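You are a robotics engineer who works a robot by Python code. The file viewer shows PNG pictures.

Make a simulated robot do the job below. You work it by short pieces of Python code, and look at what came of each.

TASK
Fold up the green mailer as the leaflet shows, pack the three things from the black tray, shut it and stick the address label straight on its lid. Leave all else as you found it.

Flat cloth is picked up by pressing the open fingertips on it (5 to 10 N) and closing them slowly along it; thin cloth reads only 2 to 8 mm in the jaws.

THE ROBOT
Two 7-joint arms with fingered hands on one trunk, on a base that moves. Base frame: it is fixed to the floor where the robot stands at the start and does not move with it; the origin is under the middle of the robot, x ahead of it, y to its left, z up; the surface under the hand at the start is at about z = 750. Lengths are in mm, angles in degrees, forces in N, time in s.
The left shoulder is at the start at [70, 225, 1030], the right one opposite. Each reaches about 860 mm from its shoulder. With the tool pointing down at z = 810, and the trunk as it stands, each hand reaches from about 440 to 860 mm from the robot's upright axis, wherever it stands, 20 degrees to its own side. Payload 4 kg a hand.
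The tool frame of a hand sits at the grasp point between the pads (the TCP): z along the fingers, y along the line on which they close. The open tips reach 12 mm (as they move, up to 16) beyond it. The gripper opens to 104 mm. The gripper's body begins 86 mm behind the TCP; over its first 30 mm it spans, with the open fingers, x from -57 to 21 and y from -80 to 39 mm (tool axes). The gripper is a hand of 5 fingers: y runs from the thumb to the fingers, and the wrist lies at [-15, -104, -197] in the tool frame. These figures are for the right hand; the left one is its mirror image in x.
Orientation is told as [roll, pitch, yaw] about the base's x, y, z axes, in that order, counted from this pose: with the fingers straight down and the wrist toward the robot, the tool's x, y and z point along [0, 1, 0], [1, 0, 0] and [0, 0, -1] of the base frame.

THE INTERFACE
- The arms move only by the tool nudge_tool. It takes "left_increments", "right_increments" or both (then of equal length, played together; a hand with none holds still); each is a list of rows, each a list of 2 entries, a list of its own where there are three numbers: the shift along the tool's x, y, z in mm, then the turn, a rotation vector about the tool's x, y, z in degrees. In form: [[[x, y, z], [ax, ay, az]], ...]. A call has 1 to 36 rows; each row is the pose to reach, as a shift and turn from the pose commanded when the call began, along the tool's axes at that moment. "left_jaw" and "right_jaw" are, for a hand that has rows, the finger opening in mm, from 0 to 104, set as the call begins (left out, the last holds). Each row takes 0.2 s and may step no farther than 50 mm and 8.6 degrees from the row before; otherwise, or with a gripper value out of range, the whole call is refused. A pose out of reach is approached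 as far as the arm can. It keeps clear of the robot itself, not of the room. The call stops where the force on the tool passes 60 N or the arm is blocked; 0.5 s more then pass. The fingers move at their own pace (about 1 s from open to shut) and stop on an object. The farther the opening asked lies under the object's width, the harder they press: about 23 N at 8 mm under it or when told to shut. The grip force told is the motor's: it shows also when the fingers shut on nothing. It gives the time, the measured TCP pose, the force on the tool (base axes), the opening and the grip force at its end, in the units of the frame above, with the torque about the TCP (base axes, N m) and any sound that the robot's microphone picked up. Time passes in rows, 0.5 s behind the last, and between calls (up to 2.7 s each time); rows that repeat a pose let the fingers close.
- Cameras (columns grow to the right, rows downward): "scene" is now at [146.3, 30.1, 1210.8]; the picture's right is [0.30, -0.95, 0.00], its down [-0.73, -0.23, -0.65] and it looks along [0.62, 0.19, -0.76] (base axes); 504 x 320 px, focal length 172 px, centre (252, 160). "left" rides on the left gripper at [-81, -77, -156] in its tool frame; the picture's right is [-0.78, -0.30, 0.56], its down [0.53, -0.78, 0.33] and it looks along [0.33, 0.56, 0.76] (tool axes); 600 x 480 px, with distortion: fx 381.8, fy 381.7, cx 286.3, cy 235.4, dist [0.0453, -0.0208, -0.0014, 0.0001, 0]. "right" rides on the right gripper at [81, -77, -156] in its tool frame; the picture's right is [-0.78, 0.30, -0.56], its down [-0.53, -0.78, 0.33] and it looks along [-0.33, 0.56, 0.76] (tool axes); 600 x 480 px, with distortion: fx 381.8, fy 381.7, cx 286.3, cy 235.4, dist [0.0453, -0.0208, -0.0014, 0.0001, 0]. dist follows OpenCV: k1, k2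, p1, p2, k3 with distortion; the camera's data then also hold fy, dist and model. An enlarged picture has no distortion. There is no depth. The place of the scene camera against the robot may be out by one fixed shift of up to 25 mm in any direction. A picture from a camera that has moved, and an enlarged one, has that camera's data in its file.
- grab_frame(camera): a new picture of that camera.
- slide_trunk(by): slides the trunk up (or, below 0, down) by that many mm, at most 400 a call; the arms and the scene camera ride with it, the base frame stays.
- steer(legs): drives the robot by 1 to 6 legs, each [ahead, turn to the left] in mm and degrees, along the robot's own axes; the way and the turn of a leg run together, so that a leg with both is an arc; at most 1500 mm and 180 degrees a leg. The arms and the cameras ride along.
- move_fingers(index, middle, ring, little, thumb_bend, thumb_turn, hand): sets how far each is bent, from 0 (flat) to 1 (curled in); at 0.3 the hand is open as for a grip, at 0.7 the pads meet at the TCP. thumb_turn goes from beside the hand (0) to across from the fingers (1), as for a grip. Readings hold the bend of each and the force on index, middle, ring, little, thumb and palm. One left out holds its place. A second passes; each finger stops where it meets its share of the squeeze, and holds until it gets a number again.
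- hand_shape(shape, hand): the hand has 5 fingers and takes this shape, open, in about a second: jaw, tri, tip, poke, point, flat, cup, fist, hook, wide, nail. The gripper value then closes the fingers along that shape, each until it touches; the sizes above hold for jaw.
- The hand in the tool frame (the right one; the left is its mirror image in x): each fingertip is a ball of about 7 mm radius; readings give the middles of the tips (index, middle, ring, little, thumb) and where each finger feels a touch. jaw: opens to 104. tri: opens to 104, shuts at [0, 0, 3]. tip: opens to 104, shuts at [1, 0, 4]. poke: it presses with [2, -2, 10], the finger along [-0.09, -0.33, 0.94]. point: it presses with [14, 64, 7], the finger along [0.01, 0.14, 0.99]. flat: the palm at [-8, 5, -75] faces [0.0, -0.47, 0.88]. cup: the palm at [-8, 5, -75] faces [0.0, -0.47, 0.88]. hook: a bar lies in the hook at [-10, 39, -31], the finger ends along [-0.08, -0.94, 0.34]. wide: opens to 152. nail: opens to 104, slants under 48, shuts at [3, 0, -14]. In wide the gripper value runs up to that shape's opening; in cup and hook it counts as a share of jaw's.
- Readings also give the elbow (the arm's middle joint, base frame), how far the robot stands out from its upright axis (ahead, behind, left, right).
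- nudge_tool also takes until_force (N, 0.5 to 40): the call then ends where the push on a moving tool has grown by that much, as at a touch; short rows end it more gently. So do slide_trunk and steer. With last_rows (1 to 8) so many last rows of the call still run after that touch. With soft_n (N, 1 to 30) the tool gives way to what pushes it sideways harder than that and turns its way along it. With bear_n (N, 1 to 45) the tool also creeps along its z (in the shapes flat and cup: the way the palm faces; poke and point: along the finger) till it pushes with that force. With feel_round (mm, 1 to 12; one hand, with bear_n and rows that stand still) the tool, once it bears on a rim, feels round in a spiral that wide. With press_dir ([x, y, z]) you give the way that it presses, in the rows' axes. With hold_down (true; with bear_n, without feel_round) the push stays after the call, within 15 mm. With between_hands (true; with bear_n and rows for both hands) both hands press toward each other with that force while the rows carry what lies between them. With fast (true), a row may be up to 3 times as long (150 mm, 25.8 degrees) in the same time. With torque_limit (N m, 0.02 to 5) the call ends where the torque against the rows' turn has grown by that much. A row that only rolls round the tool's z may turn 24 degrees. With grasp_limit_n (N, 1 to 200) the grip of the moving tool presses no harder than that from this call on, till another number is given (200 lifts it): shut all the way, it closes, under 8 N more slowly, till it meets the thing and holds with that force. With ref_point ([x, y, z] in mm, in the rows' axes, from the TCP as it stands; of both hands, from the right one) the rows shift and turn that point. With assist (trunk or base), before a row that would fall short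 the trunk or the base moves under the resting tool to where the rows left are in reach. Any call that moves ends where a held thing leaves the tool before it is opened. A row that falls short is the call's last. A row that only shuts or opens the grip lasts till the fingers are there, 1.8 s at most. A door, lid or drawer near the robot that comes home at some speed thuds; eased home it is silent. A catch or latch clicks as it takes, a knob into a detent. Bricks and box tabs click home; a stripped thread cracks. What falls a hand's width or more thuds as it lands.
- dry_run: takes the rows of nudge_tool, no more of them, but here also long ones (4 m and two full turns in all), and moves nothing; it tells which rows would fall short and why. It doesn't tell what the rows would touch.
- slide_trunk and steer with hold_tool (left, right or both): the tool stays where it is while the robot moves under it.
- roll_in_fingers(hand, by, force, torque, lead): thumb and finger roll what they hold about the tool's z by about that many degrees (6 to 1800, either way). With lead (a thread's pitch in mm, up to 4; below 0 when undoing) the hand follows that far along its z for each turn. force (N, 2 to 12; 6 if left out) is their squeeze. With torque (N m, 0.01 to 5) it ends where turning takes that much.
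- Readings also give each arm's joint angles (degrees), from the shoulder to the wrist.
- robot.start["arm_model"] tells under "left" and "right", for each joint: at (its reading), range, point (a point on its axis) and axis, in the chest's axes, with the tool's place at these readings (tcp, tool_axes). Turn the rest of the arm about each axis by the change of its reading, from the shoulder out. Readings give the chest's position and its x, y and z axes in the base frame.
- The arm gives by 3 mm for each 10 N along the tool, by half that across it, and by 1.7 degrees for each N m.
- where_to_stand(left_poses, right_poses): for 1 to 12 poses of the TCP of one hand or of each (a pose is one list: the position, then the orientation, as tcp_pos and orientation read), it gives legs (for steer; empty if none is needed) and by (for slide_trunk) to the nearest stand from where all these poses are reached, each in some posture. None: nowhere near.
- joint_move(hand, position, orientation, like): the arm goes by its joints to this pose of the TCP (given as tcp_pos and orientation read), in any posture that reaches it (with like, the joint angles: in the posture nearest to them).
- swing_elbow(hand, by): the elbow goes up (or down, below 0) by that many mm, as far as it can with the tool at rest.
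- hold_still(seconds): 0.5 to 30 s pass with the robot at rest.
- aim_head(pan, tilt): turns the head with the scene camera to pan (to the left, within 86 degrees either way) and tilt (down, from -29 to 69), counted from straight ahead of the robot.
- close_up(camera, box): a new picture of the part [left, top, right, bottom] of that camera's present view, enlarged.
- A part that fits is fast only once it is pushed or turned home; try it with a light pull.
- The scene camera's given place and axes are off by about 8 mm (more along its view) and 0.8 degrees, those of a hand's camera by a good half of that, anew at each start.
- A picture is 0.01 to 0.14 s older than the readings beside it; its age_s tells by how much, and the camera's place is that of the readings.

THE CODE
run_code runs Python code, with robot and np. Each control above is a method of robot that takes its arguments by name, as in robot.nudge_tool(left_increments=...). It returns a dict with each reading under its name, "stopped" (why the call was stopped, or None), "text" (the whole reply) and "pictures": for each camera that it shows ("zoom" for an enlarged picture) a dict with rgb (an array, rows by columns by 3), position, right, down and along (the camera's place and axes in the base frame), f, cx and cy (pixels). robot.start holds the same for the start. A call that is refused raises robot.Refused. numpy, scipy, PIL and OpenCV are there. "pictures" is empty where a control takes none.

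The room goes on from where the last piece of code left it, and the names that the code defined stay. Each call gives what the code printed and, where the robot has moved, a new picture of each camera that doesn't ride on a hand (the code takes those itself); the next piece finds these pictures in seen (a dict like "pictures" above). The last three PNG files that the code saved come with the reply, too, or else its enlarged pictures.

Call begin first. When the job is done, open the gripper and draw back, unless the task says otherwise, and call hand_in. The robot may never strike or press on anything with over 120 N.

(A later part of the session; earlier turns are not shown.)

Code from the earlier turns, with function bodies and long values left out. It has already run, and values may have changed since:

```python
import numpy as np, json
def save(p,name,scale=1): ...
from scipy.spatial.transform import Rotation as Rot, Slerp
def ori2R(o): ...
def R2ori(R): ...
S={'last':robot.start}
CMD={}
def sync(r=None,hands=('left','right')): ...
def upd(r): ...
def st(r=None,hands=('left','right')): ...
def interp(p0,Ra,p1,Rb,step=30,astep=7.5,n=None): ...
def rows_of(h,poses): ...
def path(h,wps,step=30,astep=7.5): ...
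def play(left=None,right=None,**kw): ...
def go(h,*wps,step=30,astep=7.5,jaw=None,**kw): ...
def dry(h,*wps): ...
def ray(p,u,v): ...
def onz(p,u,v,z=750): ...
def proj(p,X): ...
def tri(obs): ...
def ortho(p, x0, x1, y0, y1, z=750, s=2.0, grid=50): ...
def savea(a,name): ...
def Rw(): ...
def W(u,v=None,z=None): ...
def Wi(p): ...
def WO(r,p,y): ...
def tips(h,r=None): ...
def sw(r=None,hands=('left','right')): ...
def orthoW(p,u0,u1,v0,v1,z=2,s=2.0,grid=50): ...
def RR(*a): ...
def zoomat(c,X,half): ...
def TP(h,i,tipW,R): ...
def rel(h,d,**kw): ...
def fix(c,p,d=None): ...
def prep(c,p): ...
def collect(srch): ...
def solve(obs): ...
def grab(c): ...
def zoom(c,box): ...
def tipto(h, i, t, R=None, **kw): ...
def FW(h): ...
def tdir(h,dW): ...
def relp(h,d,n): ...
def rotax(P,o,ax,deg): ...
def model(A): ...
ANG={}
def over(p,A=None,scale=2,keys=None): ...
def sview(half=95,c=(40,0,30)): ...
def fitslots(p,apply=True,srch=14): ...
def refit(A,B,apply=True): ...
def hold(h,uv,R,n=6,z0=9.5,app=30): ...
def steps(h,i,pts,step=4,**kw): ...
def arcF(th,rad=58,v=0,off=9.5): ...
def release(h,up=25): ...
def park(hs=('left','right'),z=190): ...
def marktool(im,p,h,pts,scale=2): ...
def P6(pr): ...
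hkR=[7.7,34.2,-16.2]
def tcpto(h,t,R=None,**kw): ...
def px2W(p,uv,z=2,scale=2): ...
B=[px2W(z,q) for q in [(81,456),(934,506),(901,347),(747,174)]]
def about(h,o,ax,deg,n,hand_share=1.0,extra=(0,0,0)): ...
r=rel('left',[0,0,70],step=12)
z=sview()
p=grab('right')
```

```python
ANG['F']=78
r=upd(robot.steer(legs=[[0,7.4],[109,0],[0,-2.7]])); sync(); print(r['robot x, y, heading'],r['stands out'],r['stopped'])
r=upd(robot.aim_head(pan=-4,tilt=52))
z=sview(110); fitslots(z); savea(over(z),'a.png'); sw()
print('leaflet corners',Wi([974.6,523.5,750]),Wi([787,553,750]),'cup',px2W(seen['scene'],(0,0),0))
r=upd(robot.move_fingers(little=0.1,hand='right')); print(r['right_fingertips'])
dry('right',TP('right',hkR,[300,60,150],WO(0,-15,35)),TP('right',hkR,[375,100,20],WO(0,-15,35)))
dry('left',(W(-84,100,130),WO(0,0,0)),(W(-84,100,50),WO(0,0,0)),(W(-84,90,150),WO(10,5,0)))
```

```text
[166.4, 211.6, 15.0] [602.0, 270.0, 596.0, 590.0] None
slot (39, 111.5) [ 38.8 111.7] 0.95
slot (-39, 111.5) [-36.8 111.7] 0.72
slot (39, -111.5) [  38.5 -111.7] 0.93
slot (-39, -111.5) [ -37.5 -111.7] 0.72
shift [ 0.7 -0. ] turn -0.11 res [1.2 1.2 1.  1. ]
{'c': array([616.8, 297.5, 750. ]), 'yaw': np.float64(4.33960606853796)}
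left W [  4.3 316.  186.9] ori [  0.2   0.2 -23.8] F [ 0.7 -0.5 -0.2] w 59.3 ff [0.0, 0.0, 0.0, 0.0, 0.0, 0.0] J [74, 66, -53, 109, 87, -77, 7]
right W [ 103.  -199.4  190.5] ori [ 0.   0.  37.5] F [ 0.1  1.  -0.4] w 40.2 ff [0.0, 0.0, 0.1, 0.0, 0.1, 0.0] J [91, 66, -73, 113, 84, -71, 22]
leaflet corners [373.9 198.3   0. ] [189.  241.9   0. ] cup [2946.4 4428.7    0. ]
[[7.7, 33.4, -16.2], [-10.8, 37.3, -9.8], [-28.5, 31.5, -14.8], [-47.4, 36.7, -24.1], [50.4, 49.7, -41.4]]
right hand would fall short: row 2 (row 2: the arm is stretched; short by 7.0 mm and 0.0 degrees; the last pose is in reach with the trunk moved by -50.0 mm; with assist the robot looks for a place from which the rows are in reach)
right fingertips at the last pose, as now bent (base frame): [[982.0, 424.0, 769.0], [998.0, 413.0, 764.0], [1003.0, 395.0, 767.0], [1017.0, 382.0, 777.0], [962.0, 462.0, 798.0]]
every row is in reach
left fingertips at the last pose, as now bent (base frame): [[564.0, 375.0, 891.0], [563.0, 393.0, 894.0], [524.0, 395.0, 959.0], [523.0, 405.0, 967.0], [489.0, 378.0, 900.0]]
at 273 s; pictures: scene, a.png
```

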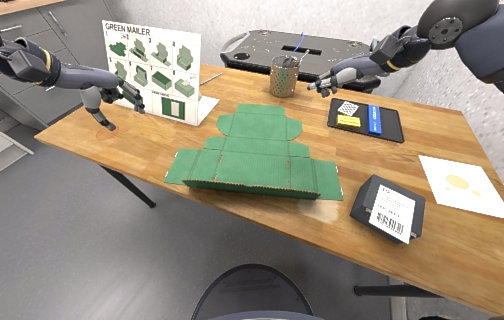

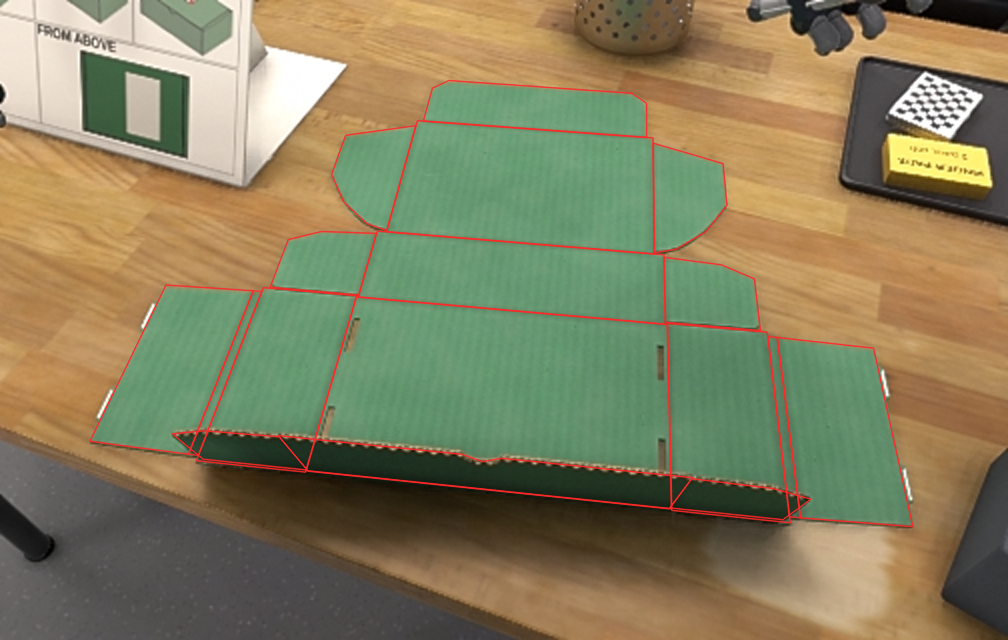

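```python
r=upd(robot.slide_trunk(by=-55)); sync()
r=go('left',(W(-60,250,170),None),(W(-84,98,140),WO(0,0,0)),jaw=50)
r=tcpto('left',[-84,98,52],step=15); print(tips('left'))
r=play(left=[CMD['left']]*3,left_jaw=14); r=play(left=[CMD['left']]*5,left_jaw=0,grasp_limit_n=22); sw(hands=('left',))
pinch0=CMD['left']
TILT=([69,-264,0],[0.894,0.447,0])
r=play(left=about('left',*TILT,13,12)); sw(hands=('left',)); print(r['left_elbow'])
z=sview(110); savea(over(z),'a.png'); p=grab('right'); savea(over(p,scale=1.5),'b.png')
```

```text
[[ -52.5   89.7   47.6]
 [ -52.2  107.3   47.5]
 [ -91.   124.   106.2]
 [ -92.2  136.2  112.9]
 [-117.3   98.8   48.7]]
left W [-84.3  98.6  51.5] ori [0.  0.  0.2] F [0.2 0.8 0.8] w 0.0 ff [10.0, 11.5, 0.1, 0.1, 20.4, 0.0] J [80, 39, -79, 141, 51, -97, 86]
  > left_touch: [[-7.7, 1.2, 3.8], [4.9, 1.5, 5.5], -, -, [0.7, -3.5, 2.4]]
left W [-75.1  78.9 139.4] ori [11.5  5.7  0.7] F [ 0.3 -0.2 -0.4] w 0.0 ff [11.0, 10.1, 0.1, 0.1, 21.0, 0.0] J [107, 26, -86, 128, 78, -100, 85]
  > left_touch: [[-9.9, 0.9, 3.4], [9.5, 1.6, 4.1], -, -, [-2.0, -1.9, 1.9]]
[420.7, 645.5, 1088.7]
at 286 s; pictures: scene, a.png, b.png
```

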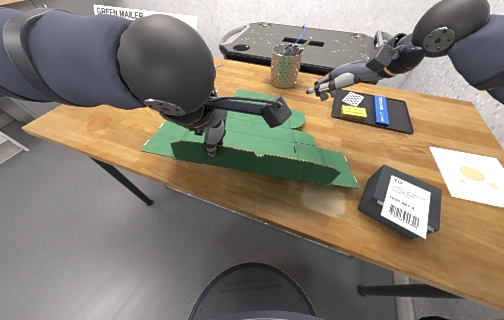

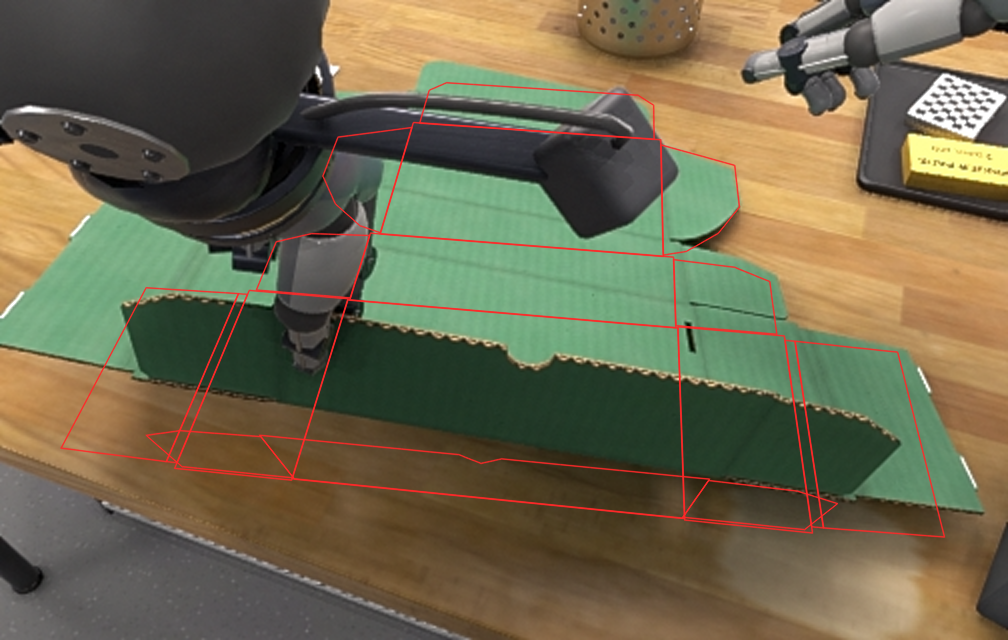

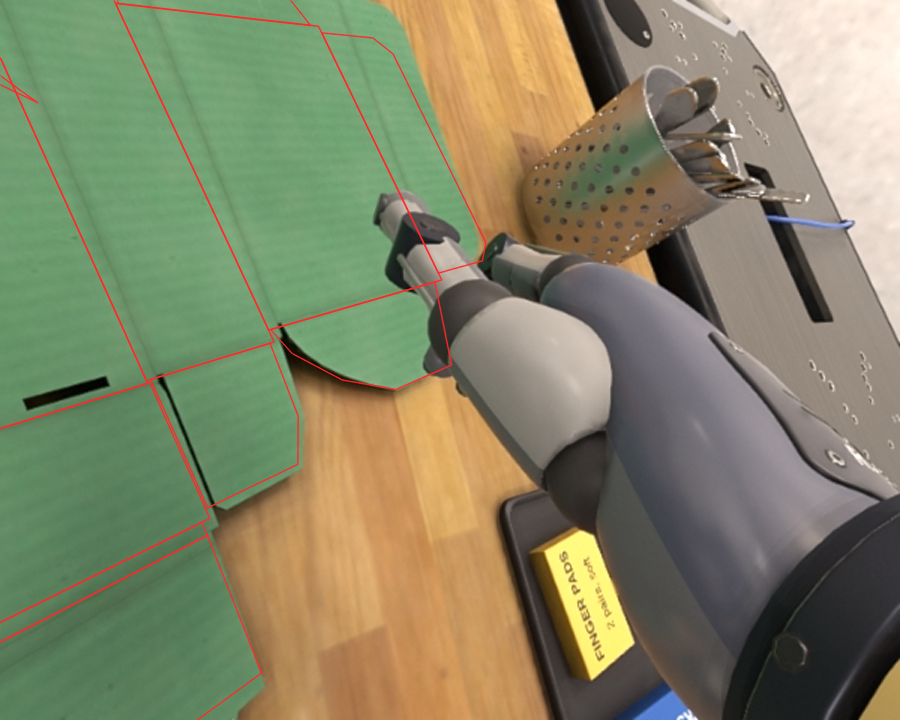

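```python
Rk=WO(0,-15,35)
r=go('right',(W(200,-60,150),WO(0,-5,35)),TP('right',hkR,[320,85,130],Rk)); sw(); print(r['right_elbow'])
r=upd(robot.hold_still(seconds=0.5))
pa=grab('right'); savea(over(pa,scale=1.5),'a.png')
za=zoomat('scene',W(330,60,20),45); savea(over(za),'b.png')
pb=grab('left'); savea(over(pb,scale=1.5),'c.png')
```

```text
left W [-75.3  78.6 139.7] ori [11.5  5.6  0.7] F [ 0.3  0.7 -0.5] w 0.0 ff [10.4, 9.6, 0.1, 0.0, 20.3, 0.0] J [107, 26, -86, 128, 77, -100, 85]
right W [299.4  64.  104. ] ori [  0.1 -14.9  35.3] F [-0.1  0.1  0.2] w 36.1 ff [0.0, 0.0, 0.1, 0.0, 0.1, 0.1] J [84, 15, -74, 59, 59, -50, 22]
  > left_touch: [[-8.8, 1.0, 3.4], [9.3, 1.4, 4.0], -, -, [-0.5, -2.1, 1.8]]
[620.7, 34.8, 973.3]
at 290 s; pictures: scene, a.png, b.png, c.png
```

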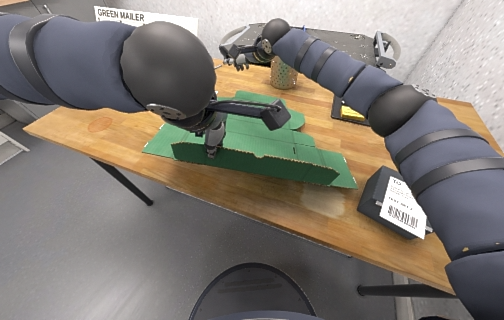

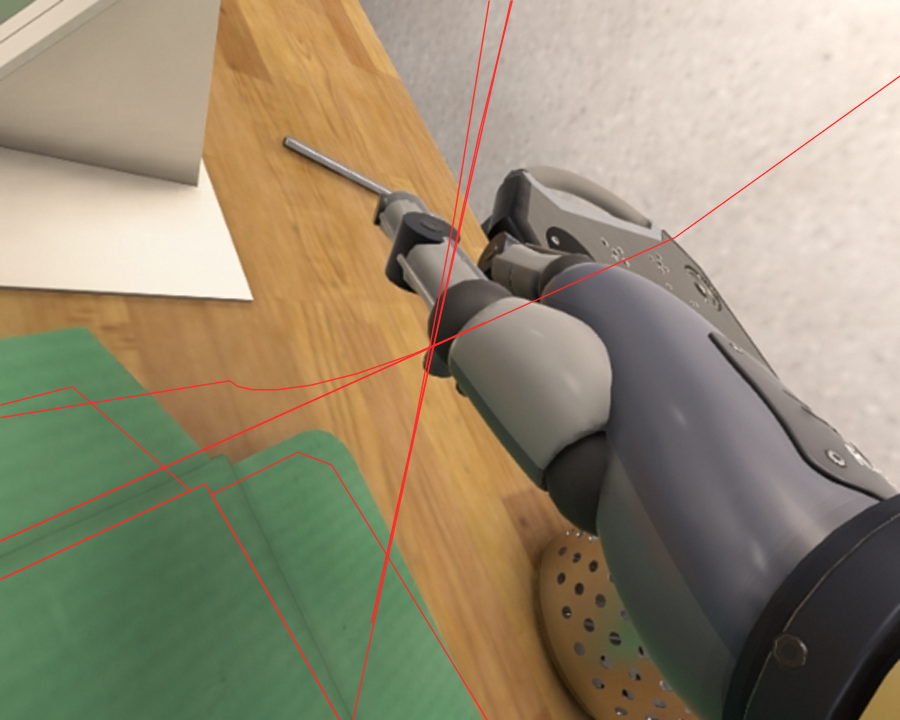

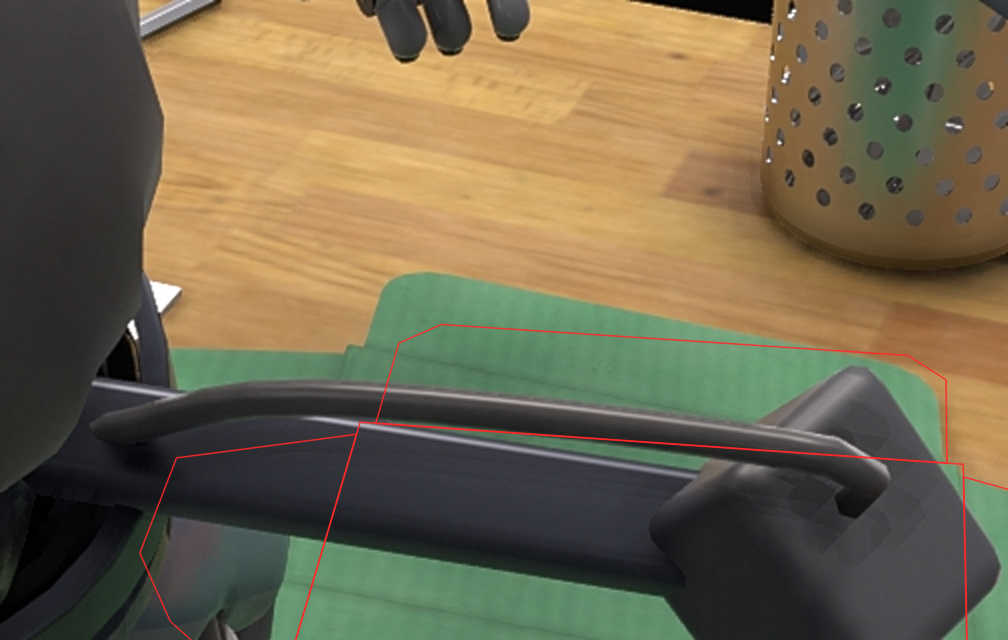

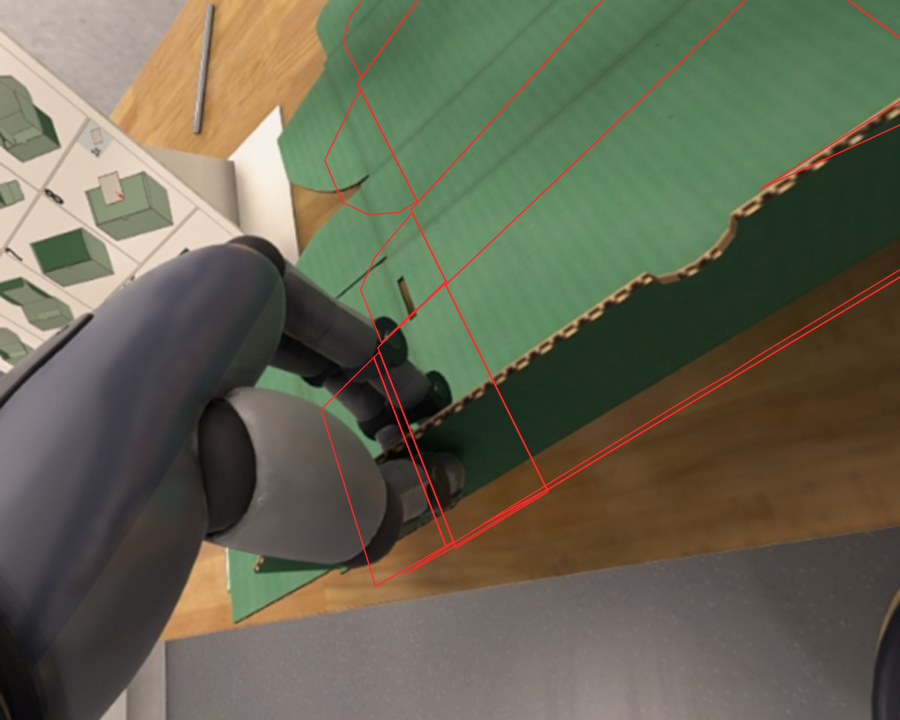

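```python
def T3(*obs):
    X,e=tri([(p,(u+.5)/s-.5,(v+.5)/s-.5) for p,(u,v),s in obs]); return Wi(X),e
print('lid corner',T3((pa,(225,455),1.5),(za,(348,345),2)))
print('tuck corner',T3((pa,(322,431),1.5),(za,(398,277),2)))
print(tips('right'))
print('cup',px2W(za,(920,265),0))
```

```text
lid corner (array([282.5, 107.7,  37. ]), [0.1, 0.1])
tuck corner (array([335.6, 100.2,  31.3]), [0.7, 0.7])
[[317.9  86.6 128. ]
 [333.   74.6 122.7]
 [337.6  56.2 126.1]
 [378.7  56.1 149.9]
 [300.9 126.8 156.6]]
cup [419.6 -92.9   0. ]
at 290 s; pictures: none, as the robot has not moved
```

```python
Rk=WO(0,-10,30)
dry('right',TP('right',hkR,[368,90,100],Rk),TP('right',hkR,[368,90,15],Rk))
r=go('right',TP('right',hkR,[368,90,100],Rk))
r=tipto('right',0,[368,90,40],step=12); print(tips('right'),FW('right'))
r=rel('right',[0,0,-23.5],step=4,until_force=3); print(tips('right'),FW('right'),r['right_finger forces'])
za=zoomat('scene',W(340,70,20),30); savea(over(za),'b.png')
pa=grab('right'); savea(over(pa,scale=1.5,keys=['T']),'a.png'); sw()
```

```text
every row is in reach
right fingertips at the last pose, as now bent (base frame): [[976.0, 415.0, 764.0], [991.0, 403.0, 759.0], [995.0, 385.0, 763.0], [1038.0, 385.0, 783.0], [961.0, 457.0, 792.0]]
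[[369.4  89.8  38.9]
 [382.9  76.3  33.2]
 [386.1  57.7  37.1]
 [428.7  54.7  57.9]
 [358.3 132.7  66.5]] [ 0.5  0.6 -0.3]
[[366.9  88.6  13.6]
 [380.4  75.1   7.9]
 [383.6  56.4  11.8]
 [426.2  53.5  32.6]
 [355.8 131.4  41.2]] [ 0.6 -0.6  1. ] [0.0, 0.0, 0.0, 0.0, 0.0, 0.1]
left W [-75.1  79.  139.5] ori [11.5  5.6  0.7] F [-0.6  0.1 -0.2] w 0.0 ff [10.7, 10.4, 0.0, 0.0, 21.1, 0.0] J [107, 26, -86, 128, 77, -100, 85]
right W [344.6  66.9  -8.1] ori [ 0.1 -9.8 30. ] F [ 0.6 -0.6  1. ] w 36.1 ff [0.0, 0.0, 0.0, 0.0, 0.0, 0.1] J [79, -2, -70, 21, 64, -40, 4]
  > left_touch: [[-9.4, 1.4, 4.1], [7.2, 0.9, 3.3], -, -, [-1.0, -2.3, 1.3]]
at 295 s; pictures: scene, b.png, a.png
```

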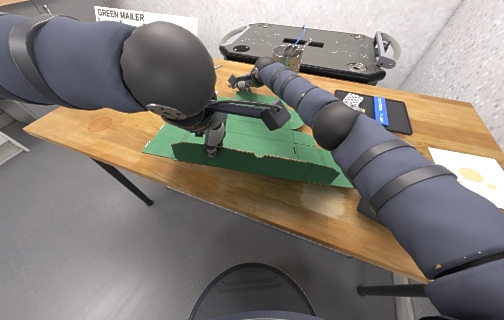

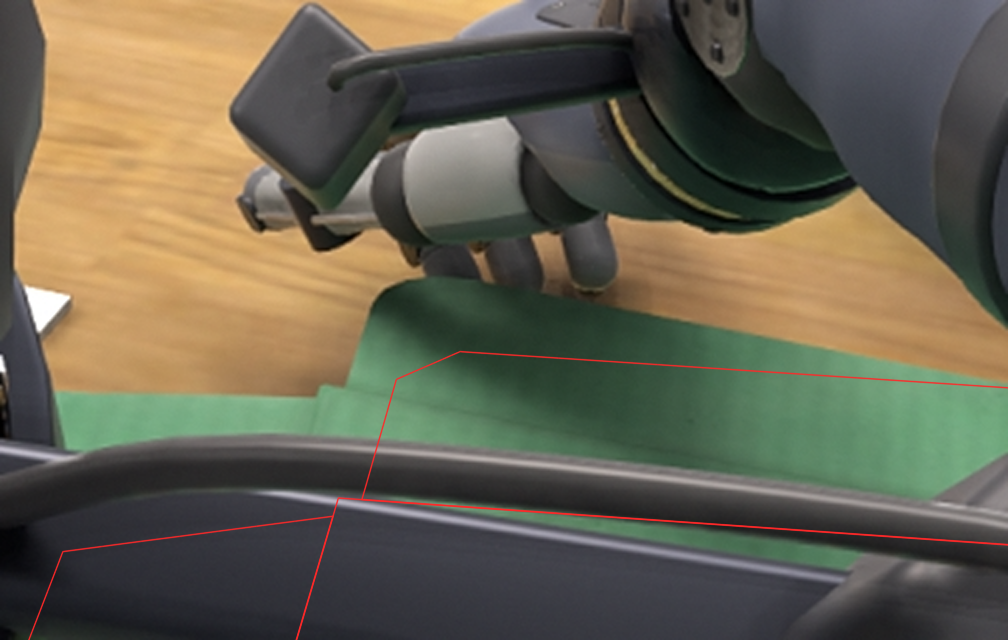

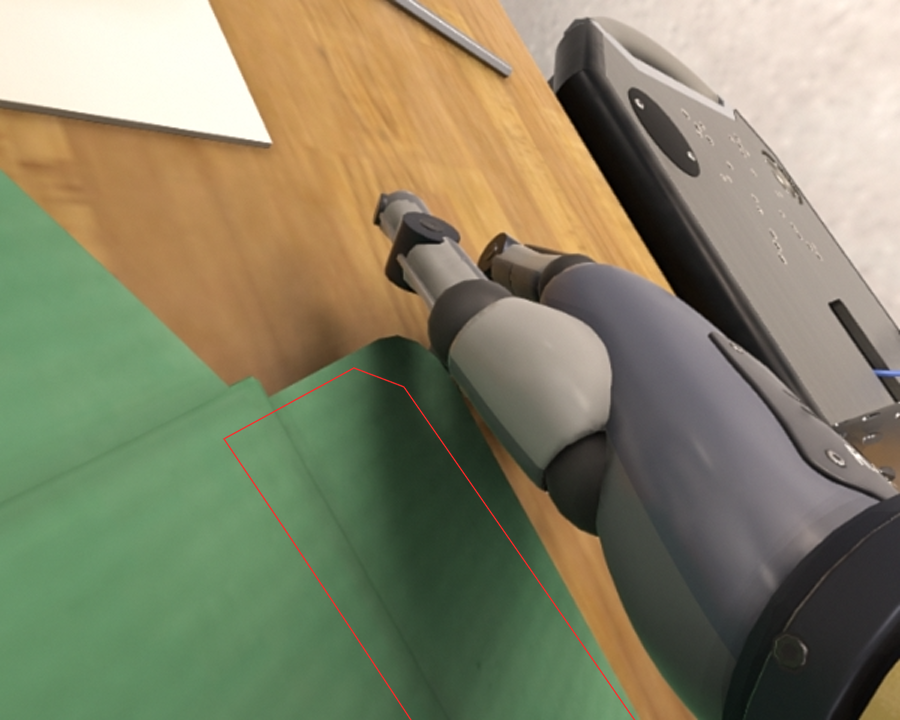

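```python
print('lid corner',T3((pa,(255,377),1.5),(za,(321,386),2)))
print('tuck corner',T3((pa,(397,336),1.5),(za,(392,284),2)))
r=rel('right',[0,-6,1.0])
for i in range(8):
    r=rel('right',[-4,0,0]); print(tips('right')[0],FW('right'),r['right_finger forces'],r.get('right_touch'))
    if max(r['right_finger forces'])>0.25: break
za=zoomat('scene',W(340,70,20),30); savea(over(za,keys=['T']),'b.png')
pa=grab('right'); savea(over(pa,scale=1.5,keys=['T']),'a.png')
```

```text
lid corner (array([285. , 107. ,  34.5]), [1.2, 1.2])
tuck corner (array([332.2,  99.6,  32.5]), [0.1, 0.1])
[363.1  81.9  16.1] [-0.5 -0.2 -0.8] [0.0, 0.0, 0.0, 0.0, 0.1, 0.1] None
[360.4  83.5  15.3] [ 0.8 -0.4 -0.3] [0.0, 0.1, 0.0, 0.1, 0.0, 0.0] None
[354.9  83.5  15.6] [0.  0.  0.2] [0.0, 0.0, 0.0, 0.1, 0.1, 0.0] None
[352.2  82.   14.8] [ 0.4 -0.2  0.4] [0.0, 0.1, 0.0, 0.0, 0.1, 0.0] None
[347.7  81.8  14.6] [-0.1 -0.8  0.1] [0.0, 0.1, 0.1, 0.0, 0.0, 0.1] None
[343.3  82.   14.9] [-0.3 -0.9 -0.9] [0.0, 0.0, 0.1, 0.0, 0.0, 0.0] None
[339.   82.3  16.3] [ 0.8  0.8 -0.4] [0.6, 0.1, 0.1, 0.0, 0.0, 0.0] [[10.4, 42.9, -27.3], None, None, None, None]
at 300 s; pictures: scene, b.png, a.png
```

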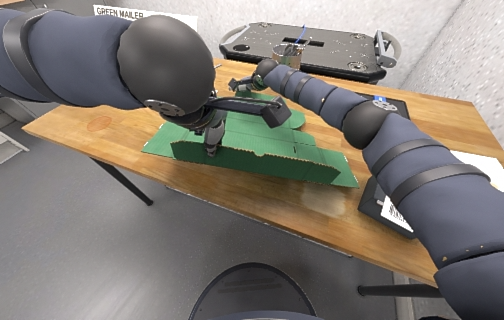

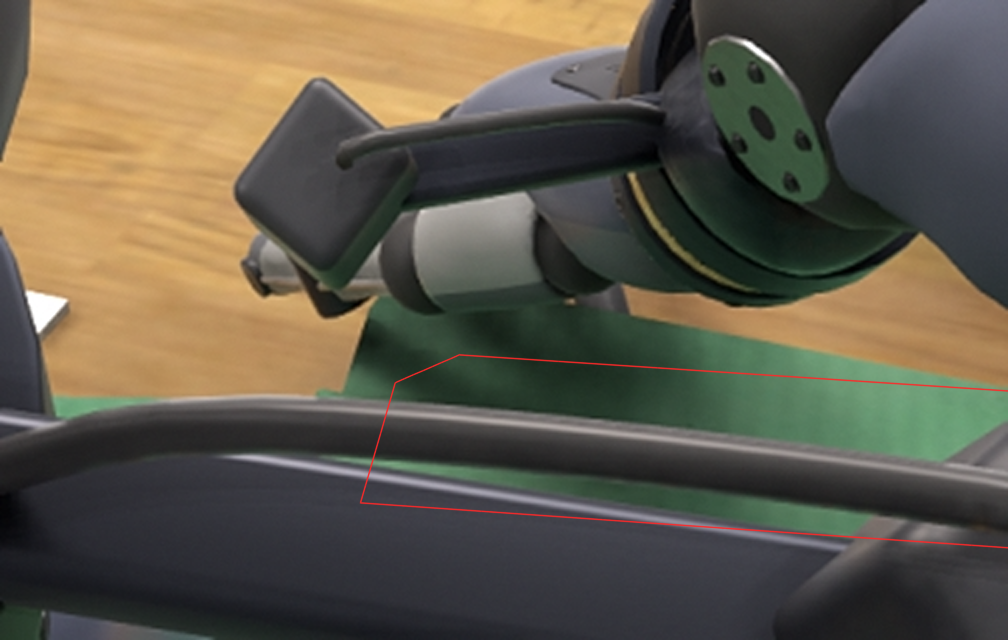

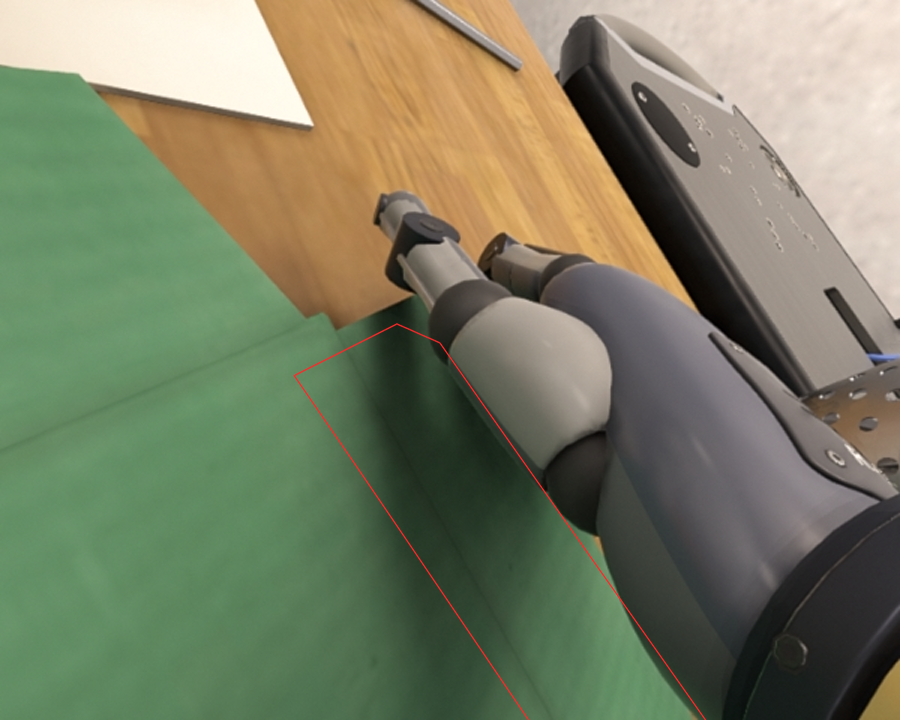

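```python
L=about('left',*TILT,-13,12)
r=play(left=L,right=relp('right',[4,0,16],12)); sw(); print(tips('right')[0],r.get('right_touch'))
r=play(left=[CMD['left']]*5,left_jaw=55); sync(hands=('left',)); print(tips('right')[0],r['right_finger forces'],r.get('right_touch'))
r=rel('left',[0,0,60],step=12); r=go('left',(W(-40,260,150),WO(0,-15,-60)))
z=sview(110); fitslots(z); savea(over(z),'a.png'); p=grab('left'); savea(over(p,scale=1.5),'b.png'); sw()
```

```text
left W [-85.1  99.1  53.4] ori [ 0.1  0.  -0. ] F [-0.1  0.1 -0.9] w 0.0 ff [8.3, 13.2, 0.0, 0.0, 21.6, 0.1] J [94, 39, -94, 141, 54, -88, 92]
right W [323.1  61.1  10.9] ori [ 0.1 -9.7 30.1] F [ 0.2  0.2 -0.2] w 36.1 ff [0.4, 0.0, 0.0, 0.0, 0.0, 0.0] J [80, 8, -80, 43, 62, -44, 22]
  > left_touch: [[-6.4, 1.0, 3.3], [7.6, 0.7, 3.6], -, -, [0.2, -2.0, 2.1]]
  > right_touch: [[10.4, 36.9, -24.0], -, -, -, -]
[345.4  82.9  32.5] [[10.4, 36.9, -24.0], None, None, None, None]
[345.5  82.7  32.4] [0.4, 0.0, 0.0, 0.0, 0.1, 0.0] [[9.5, 35.1, -24.5], None, None, None, None]
slot (39, 111.5) [ 26.5 114. ] 0.66
slot (-39, 111.5) [-49.5 112.3] 0.66
slot (39, -111.5) [  25.5 -112. ] 0.62
slot (-39, -111.5) [ -46.8 -111.7] 0.72
shift [-11.1   0.7] turn 0.24 res [1.9 1.1 3.2 2.9]
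{'c': array([605.7, 297.3, 750. ]), 'yaw': np.float64(4.583115078208213)}
left W [-27.5 260.2 150.7] ori [  0.  -15.2 -60.4] F [ 0.1 -0.3  0. ] w 55.9 ff [0.0, 0.0, 0.1, 0.0, 0.0, 0.0] J [87, 75, -75, 110, 126, -59, -42]
right W [334.5  58.6  10.7] ori [ 0.1 -9.7 29.8] F [ 1.1  0.3 -1. ] w 36.1 ff [0.4, 0.0, 0.0, 0.0, 0.0, 0.0] J [80, 8, -80, 43, 62, -44, 22]
  > right_touch: [[10.2, 35.2, -24.5], -, -, -, -]
at 309 s; pictures: scene, a.png, b.png
```

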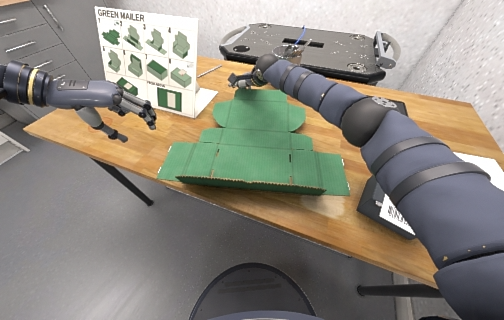

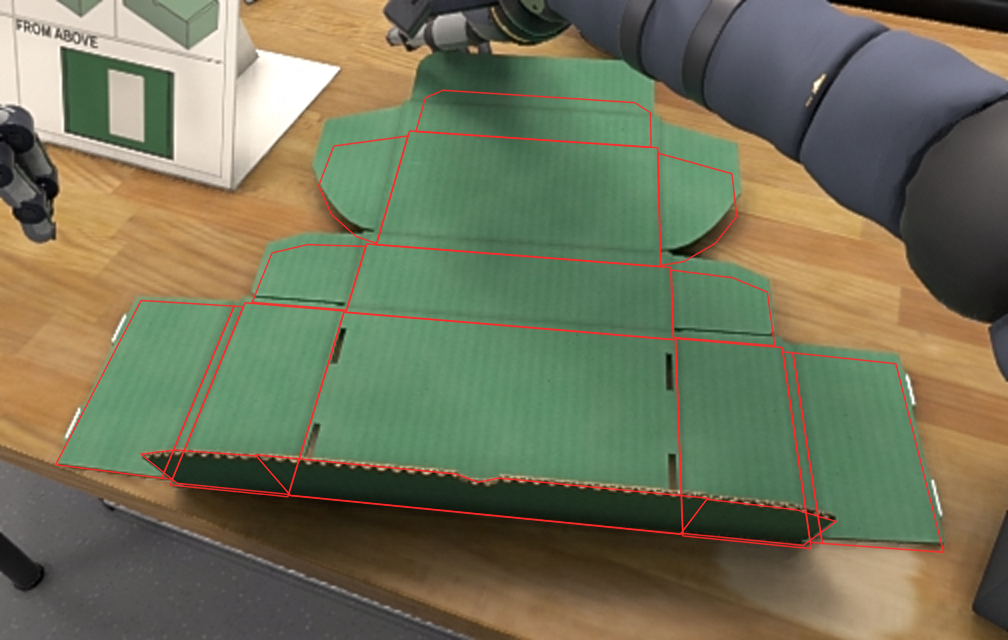

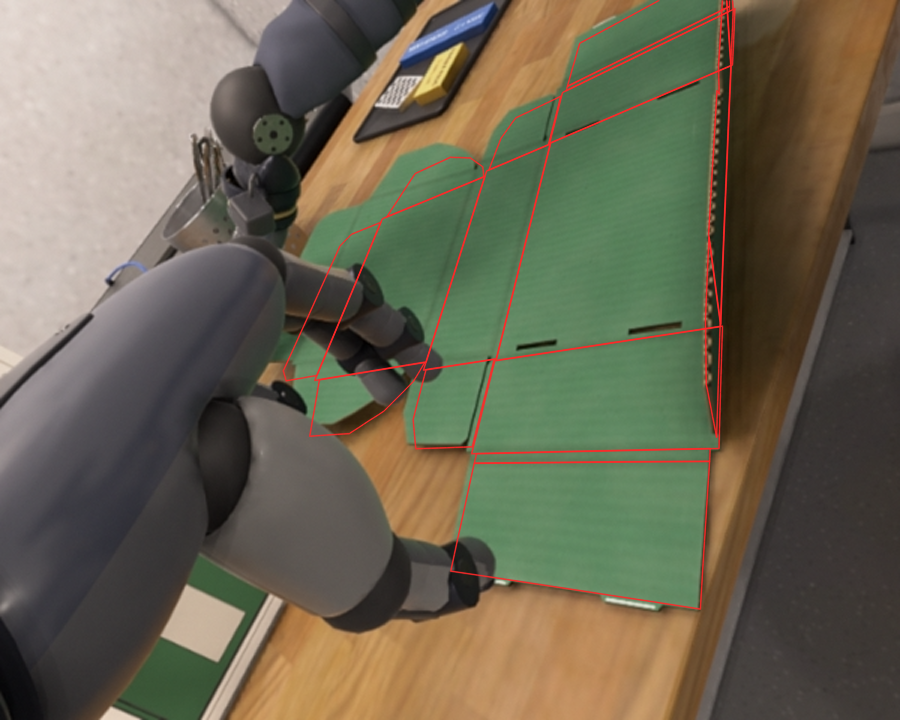

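```python
r=upd(robot.hand_shape(shape='poke',hand='left'))
RL=WO(0,-20,-65)
r=go('left',TP('left',0,[15,222,70],RL)); r=tipto('left',0,[15,222,24],step=15); sw(hands=('left',)); print(r['left_elbow'])
r=play(left=relp('left',[0,0,-16],8),right=relp('right',[-3,0,0],8)); sw(); print(tips('left')[0])
r=play(left=[CMD['left']]*6,bear_n=14,hold_down=True); sync(hands=('left',)); print(tips('left')[0],FW('left'))
for i in range(5):
    r=rel('right',[-3,0,0]); t=r.get('right_touch'); print(tips('right')[0],FW('right'),r['right_finger forces'],t)
    if max(r['right_finger forces'])>0.9 or (t and t[0] and t[0][1]>42): break
z=sview(110); fitslots(z); savea(over(z,{'F':78,'B':7}),'a.png')
```

```text
left W [ 17.9 225.7  26.4] ori [ -0.1 -20.  -64.9] F [-0.8  0.6  0.3] w 0.0 ff [0.0, 0.1, 0.1, 0.1, 0.0, 0.1] J [71, 65, -80, 102, 129, -46, -62]
[242.6, 766.6, 957.6]
left W [ 19.7 224.5  12.2] ori [ -0.1 -20.1 -64.9] F [-0.4  0.2  2.7] w 0.0 ff [2.6, 0.1, 0.0, 0.1, 0.0, 0.1] J [71, 65, -82, 101, 130, -44, -64]
right W [330.7  58.9  10.7] ori [ 0.  -9.7 29.8] F [ 1.1 -0.9 -0.3] w 36.1 ff [0.7, 0.0, 0.1, 0.0, 0.0, 0.0] J [79, 9, -79, 44, 60, -44, 23]
  > left_touch: [[-5.1, 2.1, 9.7], -, -, -, -]
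  > right_touch: [[8.4, 33.4, -23.3], -, -, -, -]
[ 18.3 223.2   9.1]
[ 17.4 223.9   9.9] [-1.2  2.  14.2]
[349.7  80.6  32.4] [ 0.2 -0.3  0.2] [0.4, 0.0, 0.1, 0.1, 0.0, 0.0] [[9.9, 37.4, -24.4], None, None, None, None]
[345.3  80.7  31.8] [ 0.4  0.6 -0.2] [0.9, 0.0, 0.0, 0.1, 0.0, 0.1] [[9.7, 40.9, -25.8], None, None, None, None]
[344.5  80.5  31.6] [ 1.6  0.6 -0.3] [1.6, 0.1, 0.1, 0.0, 0.1, 0.0] [[10.8, 44.2, -25.8], None, None, None, None]
slot (39, 111.5) [ 36.2 111.3] 0.95
slot (-39, 111.5) [-38.8 110.7] 0.67
slot (39, -111.5) [  37.5 -112. ] 0.93
slot (-39, -111.5) [ -37.2 -112.7] 0.71
shift [-0.6 -0.7] turn 0.4 res [1.5 1.5 1.7 1.7]
{'c': array([605.2, 296.6, 750. ]), 'yaw': np.float64(4.981108067910817)}
at 320 s; pictures: scene, a.png
```

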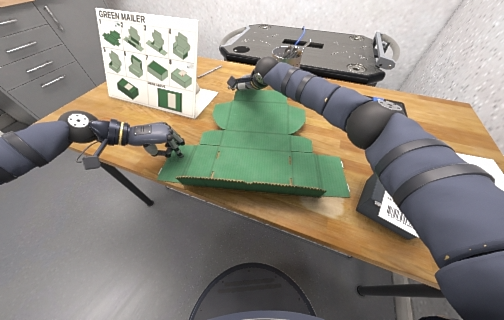

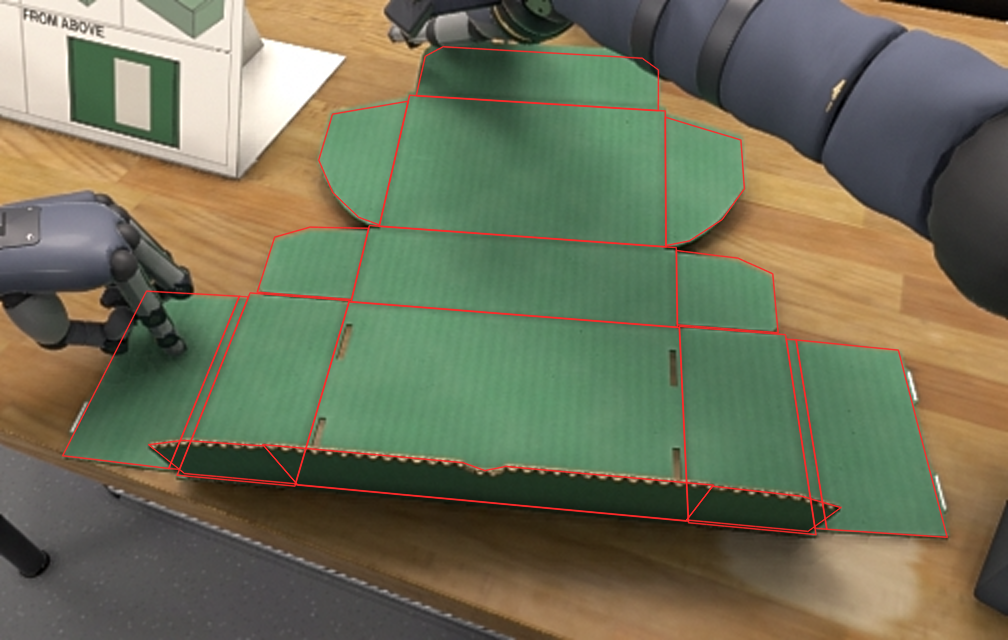

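```python
def touchW(h):
    r=S['last']; t=r.get(h+'_touch'); R=ori2R(r[h+'_orientation'])
    return [None if q is None else Wi(np.array(r[h+'_tcp_pos'])+R@np.array(q)) for q in (t or [])]
def arcB(phi,rho,v): return np.array([74+rho*np.cos(np.radians(phi)),v,2+rho*np.sin(np.radians(phi))])
def rep_hook():
    t=tips('right')[0]; tw=[q for q in touchW('right') if q is not None]
    print('phi %.1f rho %.1f'%(np.degrees(np.arctan2(t[2]-2,t[0]-74)),np.hypot(t[2]-2,t[0]-74)),'v %.0f'%t[1],S['last']['right_finger forces'],[('r %.0f'%np.hypot(q[2]-2,q[0]-74)) for q in tw],[q for q in (S['last'].get('right_touch') or []) if q],'L',FW('left'),'elb',Wi(S['last']['right_elbow']))
def hookstep(phi,rho,v,o):
    R=WO(*o); tgt=TP('right',0,arcB(phi,rho,v),R)
    off=CMD['right'][0]-np.array(S['last']['right_tcp_pos'])
    r=go('right',(tgt[0]+np.clip(off,-3,3)*0.7,R),step=8); rep_hook(); return r
for phi,rho,v,o in [(12,272,80,(0,-10,30)),(18,270,79,(0,-9,30)),(25,268,78,(0,-8,30)),(32,266,77,(0,-7,30)),(40,264,76,(0,-6,30))]:
    r=hookstep(phi,rho,v,o)
    if r['stopped'] or max(r['right_finger forces'])<0.2 or max(r['right_finger forces'])>3: break
z=sview(120,(60,0,80)); savea(over(z,{'F':78,'B':28,'lid':17,'T':5}),'a.png')
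p=grab('left'); savea(over(p,{'F':78,'B':28,'lid':17,'T':5},scale=1.5),'b.png')
```

```text
phi 12.2 rho 269.9 v 81 [1.4, 0.1, 0.0, 0.0, 0.1, 0.0] ['r 278'] [[10.2, 42.6, -25.7]] L [-2.9  2.7 13.1] elb [ -11.2 -243.9  209.9]
phi 17.8 rho 269.5 v 79 [1.0, 0.0, 0.0, 0.0, 0.1, 0.0] ['r 279'] [[9.5, 42.1, -25.5]] L [-2.6  0.8 14.2] elb [  -8.2 -250.5  217.8]
phi 24.9 rho 269.2 v 78 [1.3, 0.0, 0.0, 0.0, 0.0, 0.1] ['r 276'] [[10.1, 38.2, -24.2]] L [-1.4 -0.4 11.1] elb [  -6.2 -259.1  233.9]
phi 32.3 rho 265.1 v 77 [1.4, 0.0, 0.1, 0.0, 0.0, 0.1] ['r 265'] [[9.9, 31.6, -21.2]] L [-3.5  0.6 14.5] elb [  -7.5 -266.6  246.7]
phi 39.9 rho 264.1 v 74 [1.2, 0.0, 0.1, 0.0, 0.0, 0.0] ['r 263'] [[9.8, 30.1, -20.1]] L [-2.   1.1 12.9] elb [  -6.7 -279.5  267.5]
at 326 s; pictures: scene, a.png, b.png
```

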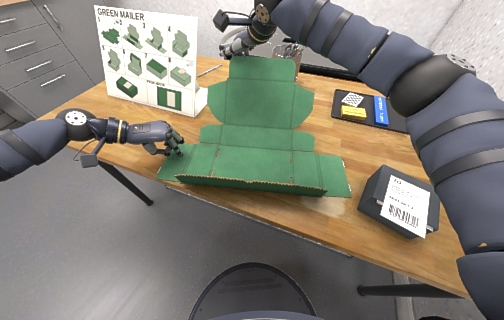

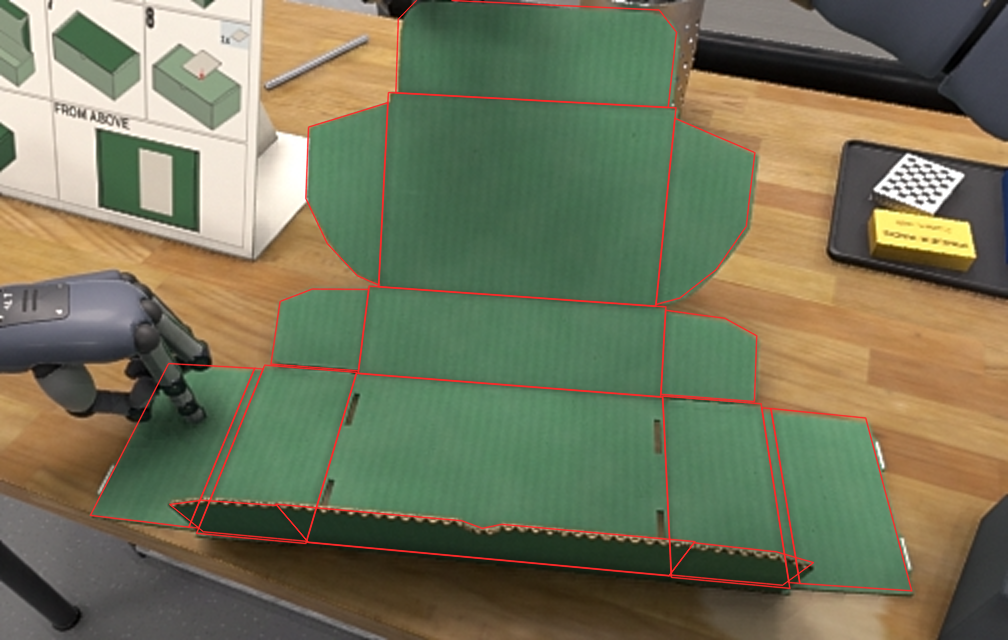

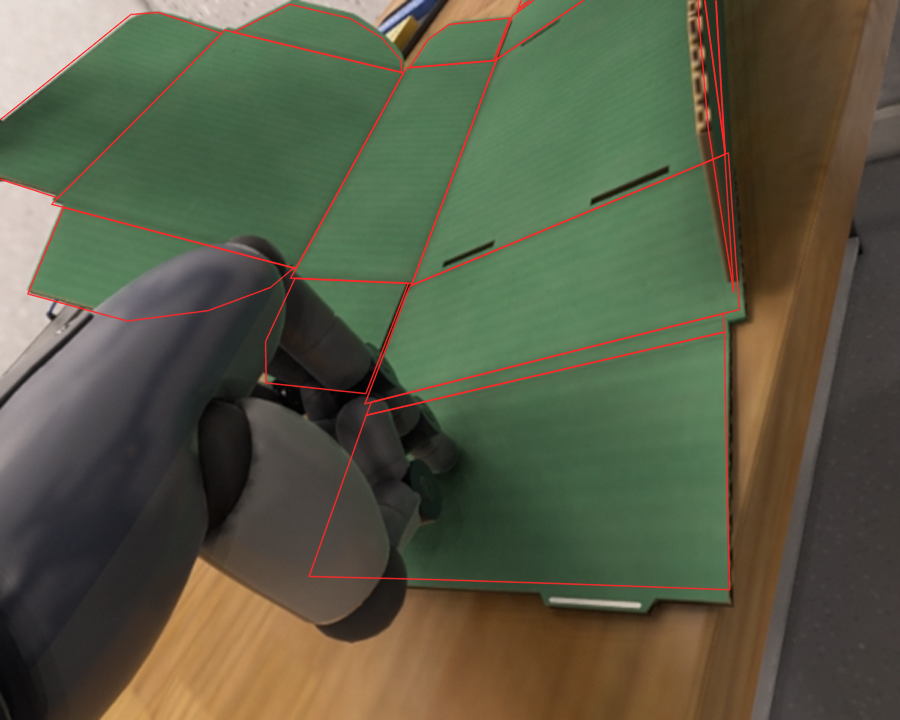

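```python
for phi,rho,v,o in [(48,262,74,(0,-4,30)),(56,261,72,(0,-2,30)),(64,260,70,(0,0,30)),(72,259,70,(0,2,30)),(80,258,70,(0,4,32)),(88,257,70,(0,6,34))]:
    r=hookstep(phi,rho,v,o)
    if r['stopped'] or max(r['right_finger forces'])<0.2 or max(r['right_finger forces'])>3: break
A={'F':78,'B':74,'lid':19,'T':5}
z=sview(130,(60,0,110)); savea(over(z,A),'a.png')
p=grab('left'); savea(over(p,A,scale=1.5),'b.png'); sw()
dry('right',TP('right',0,arcB(105,256,70),WO(0,10,38)),TP('right',0,arcB(122,255,70),WO(0,15,42)),TP('right',0,arcB(140,255,70),WO(0,20,45)))
```

```text
phi 47.9 rho 263.0 v 75 [1.2, 0.1, 0.1, 0.0, 0.1, 0.0] ['r 263'] [[10.2, 29.8, -19.6]] L [-0.5 -1.6 14. ] elb [ -11.4 -283.9  281. ]
phi 56.1 rho 261.3 v 72 [1.1, 0.0, 0.1, 0.0, 0.1, 0.1] ['r 261'] [[11.2, 29.4, -18.6]] L [-1.4  0.2 15. ] elb [ -10.5 -288.6  293.8]
phi 63.7 rho 260.0 v 72 [0.9, 0.1, 0.0, 0.1, 0.1, 0.0] ['r 260'] [[10.3, 29.8, -17.5]] L [-1.6  1.  13.3] elb [ -14.5 -295.4  305.7]
phi 72.1 rho 260.7 v 69 [1.0, 0.1, 0.0, 0.0, 0.0, 0.0] ['r 260'] [[11.2, 29.1, -17.0]] L [-2.1  1.3 13.7] elb [ -13.4 -295.8  312.5]
phi 80.0 rho 257.4 v 69 [0.8, 0.0, 0.0, 0.0, 0.0, 0.1] ['r 257'] [[11.4, 28.2, -16.6]] L [-1.3 -3.7 14. ] elb [ -20.  -297.5  322. ]
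phi 88.4 rho 256.0 v 71 [1.0, 0.0, 0.0, 0.0, 0.0, 0.0] ['r 250'] [[11.9, 29.1, -9.7]] L [-2.9 -1.5 14.3] elb [ -20.6 -297.6  327. ]
left W [ 20.3 224.6  11. ] ori [ -0.1 -20.4 -65.3] F [-2.9 -1.5 14.3] w 0.0 ff [14.6, 0.0, 0.0, 0.0, 0.0, 0.0] J [72, 65, -82, 101, 131, -44, -64]
right W [ 57.4  45.  245.4] ori [-0.1  6.  33.9] F [0.8 0.2 0. ] w 36.2 ff [1.0, 0.0, 0.0, 0.0, 0.0, 0.0] J [103, 20, -70, 95, 80, -94, 50]
  > left_touch: [[-6.6, -1.7, 9.2], -, -, -, -]
  > right_touch: [[11.9, 29.1, -9.7], -, -, -, -]
every row is in reach
right fingertips at the last pose, as now bent (base frame): [[479.0, 357.0, 916.0], [495.0, 346.0, 909.0], [505.0, 332.0, 916.0], [550.0, 348.0, 915.0], [462.0, 402.0, 935.0]]
at 336 s; pictures: scene, a.png, b.png
```

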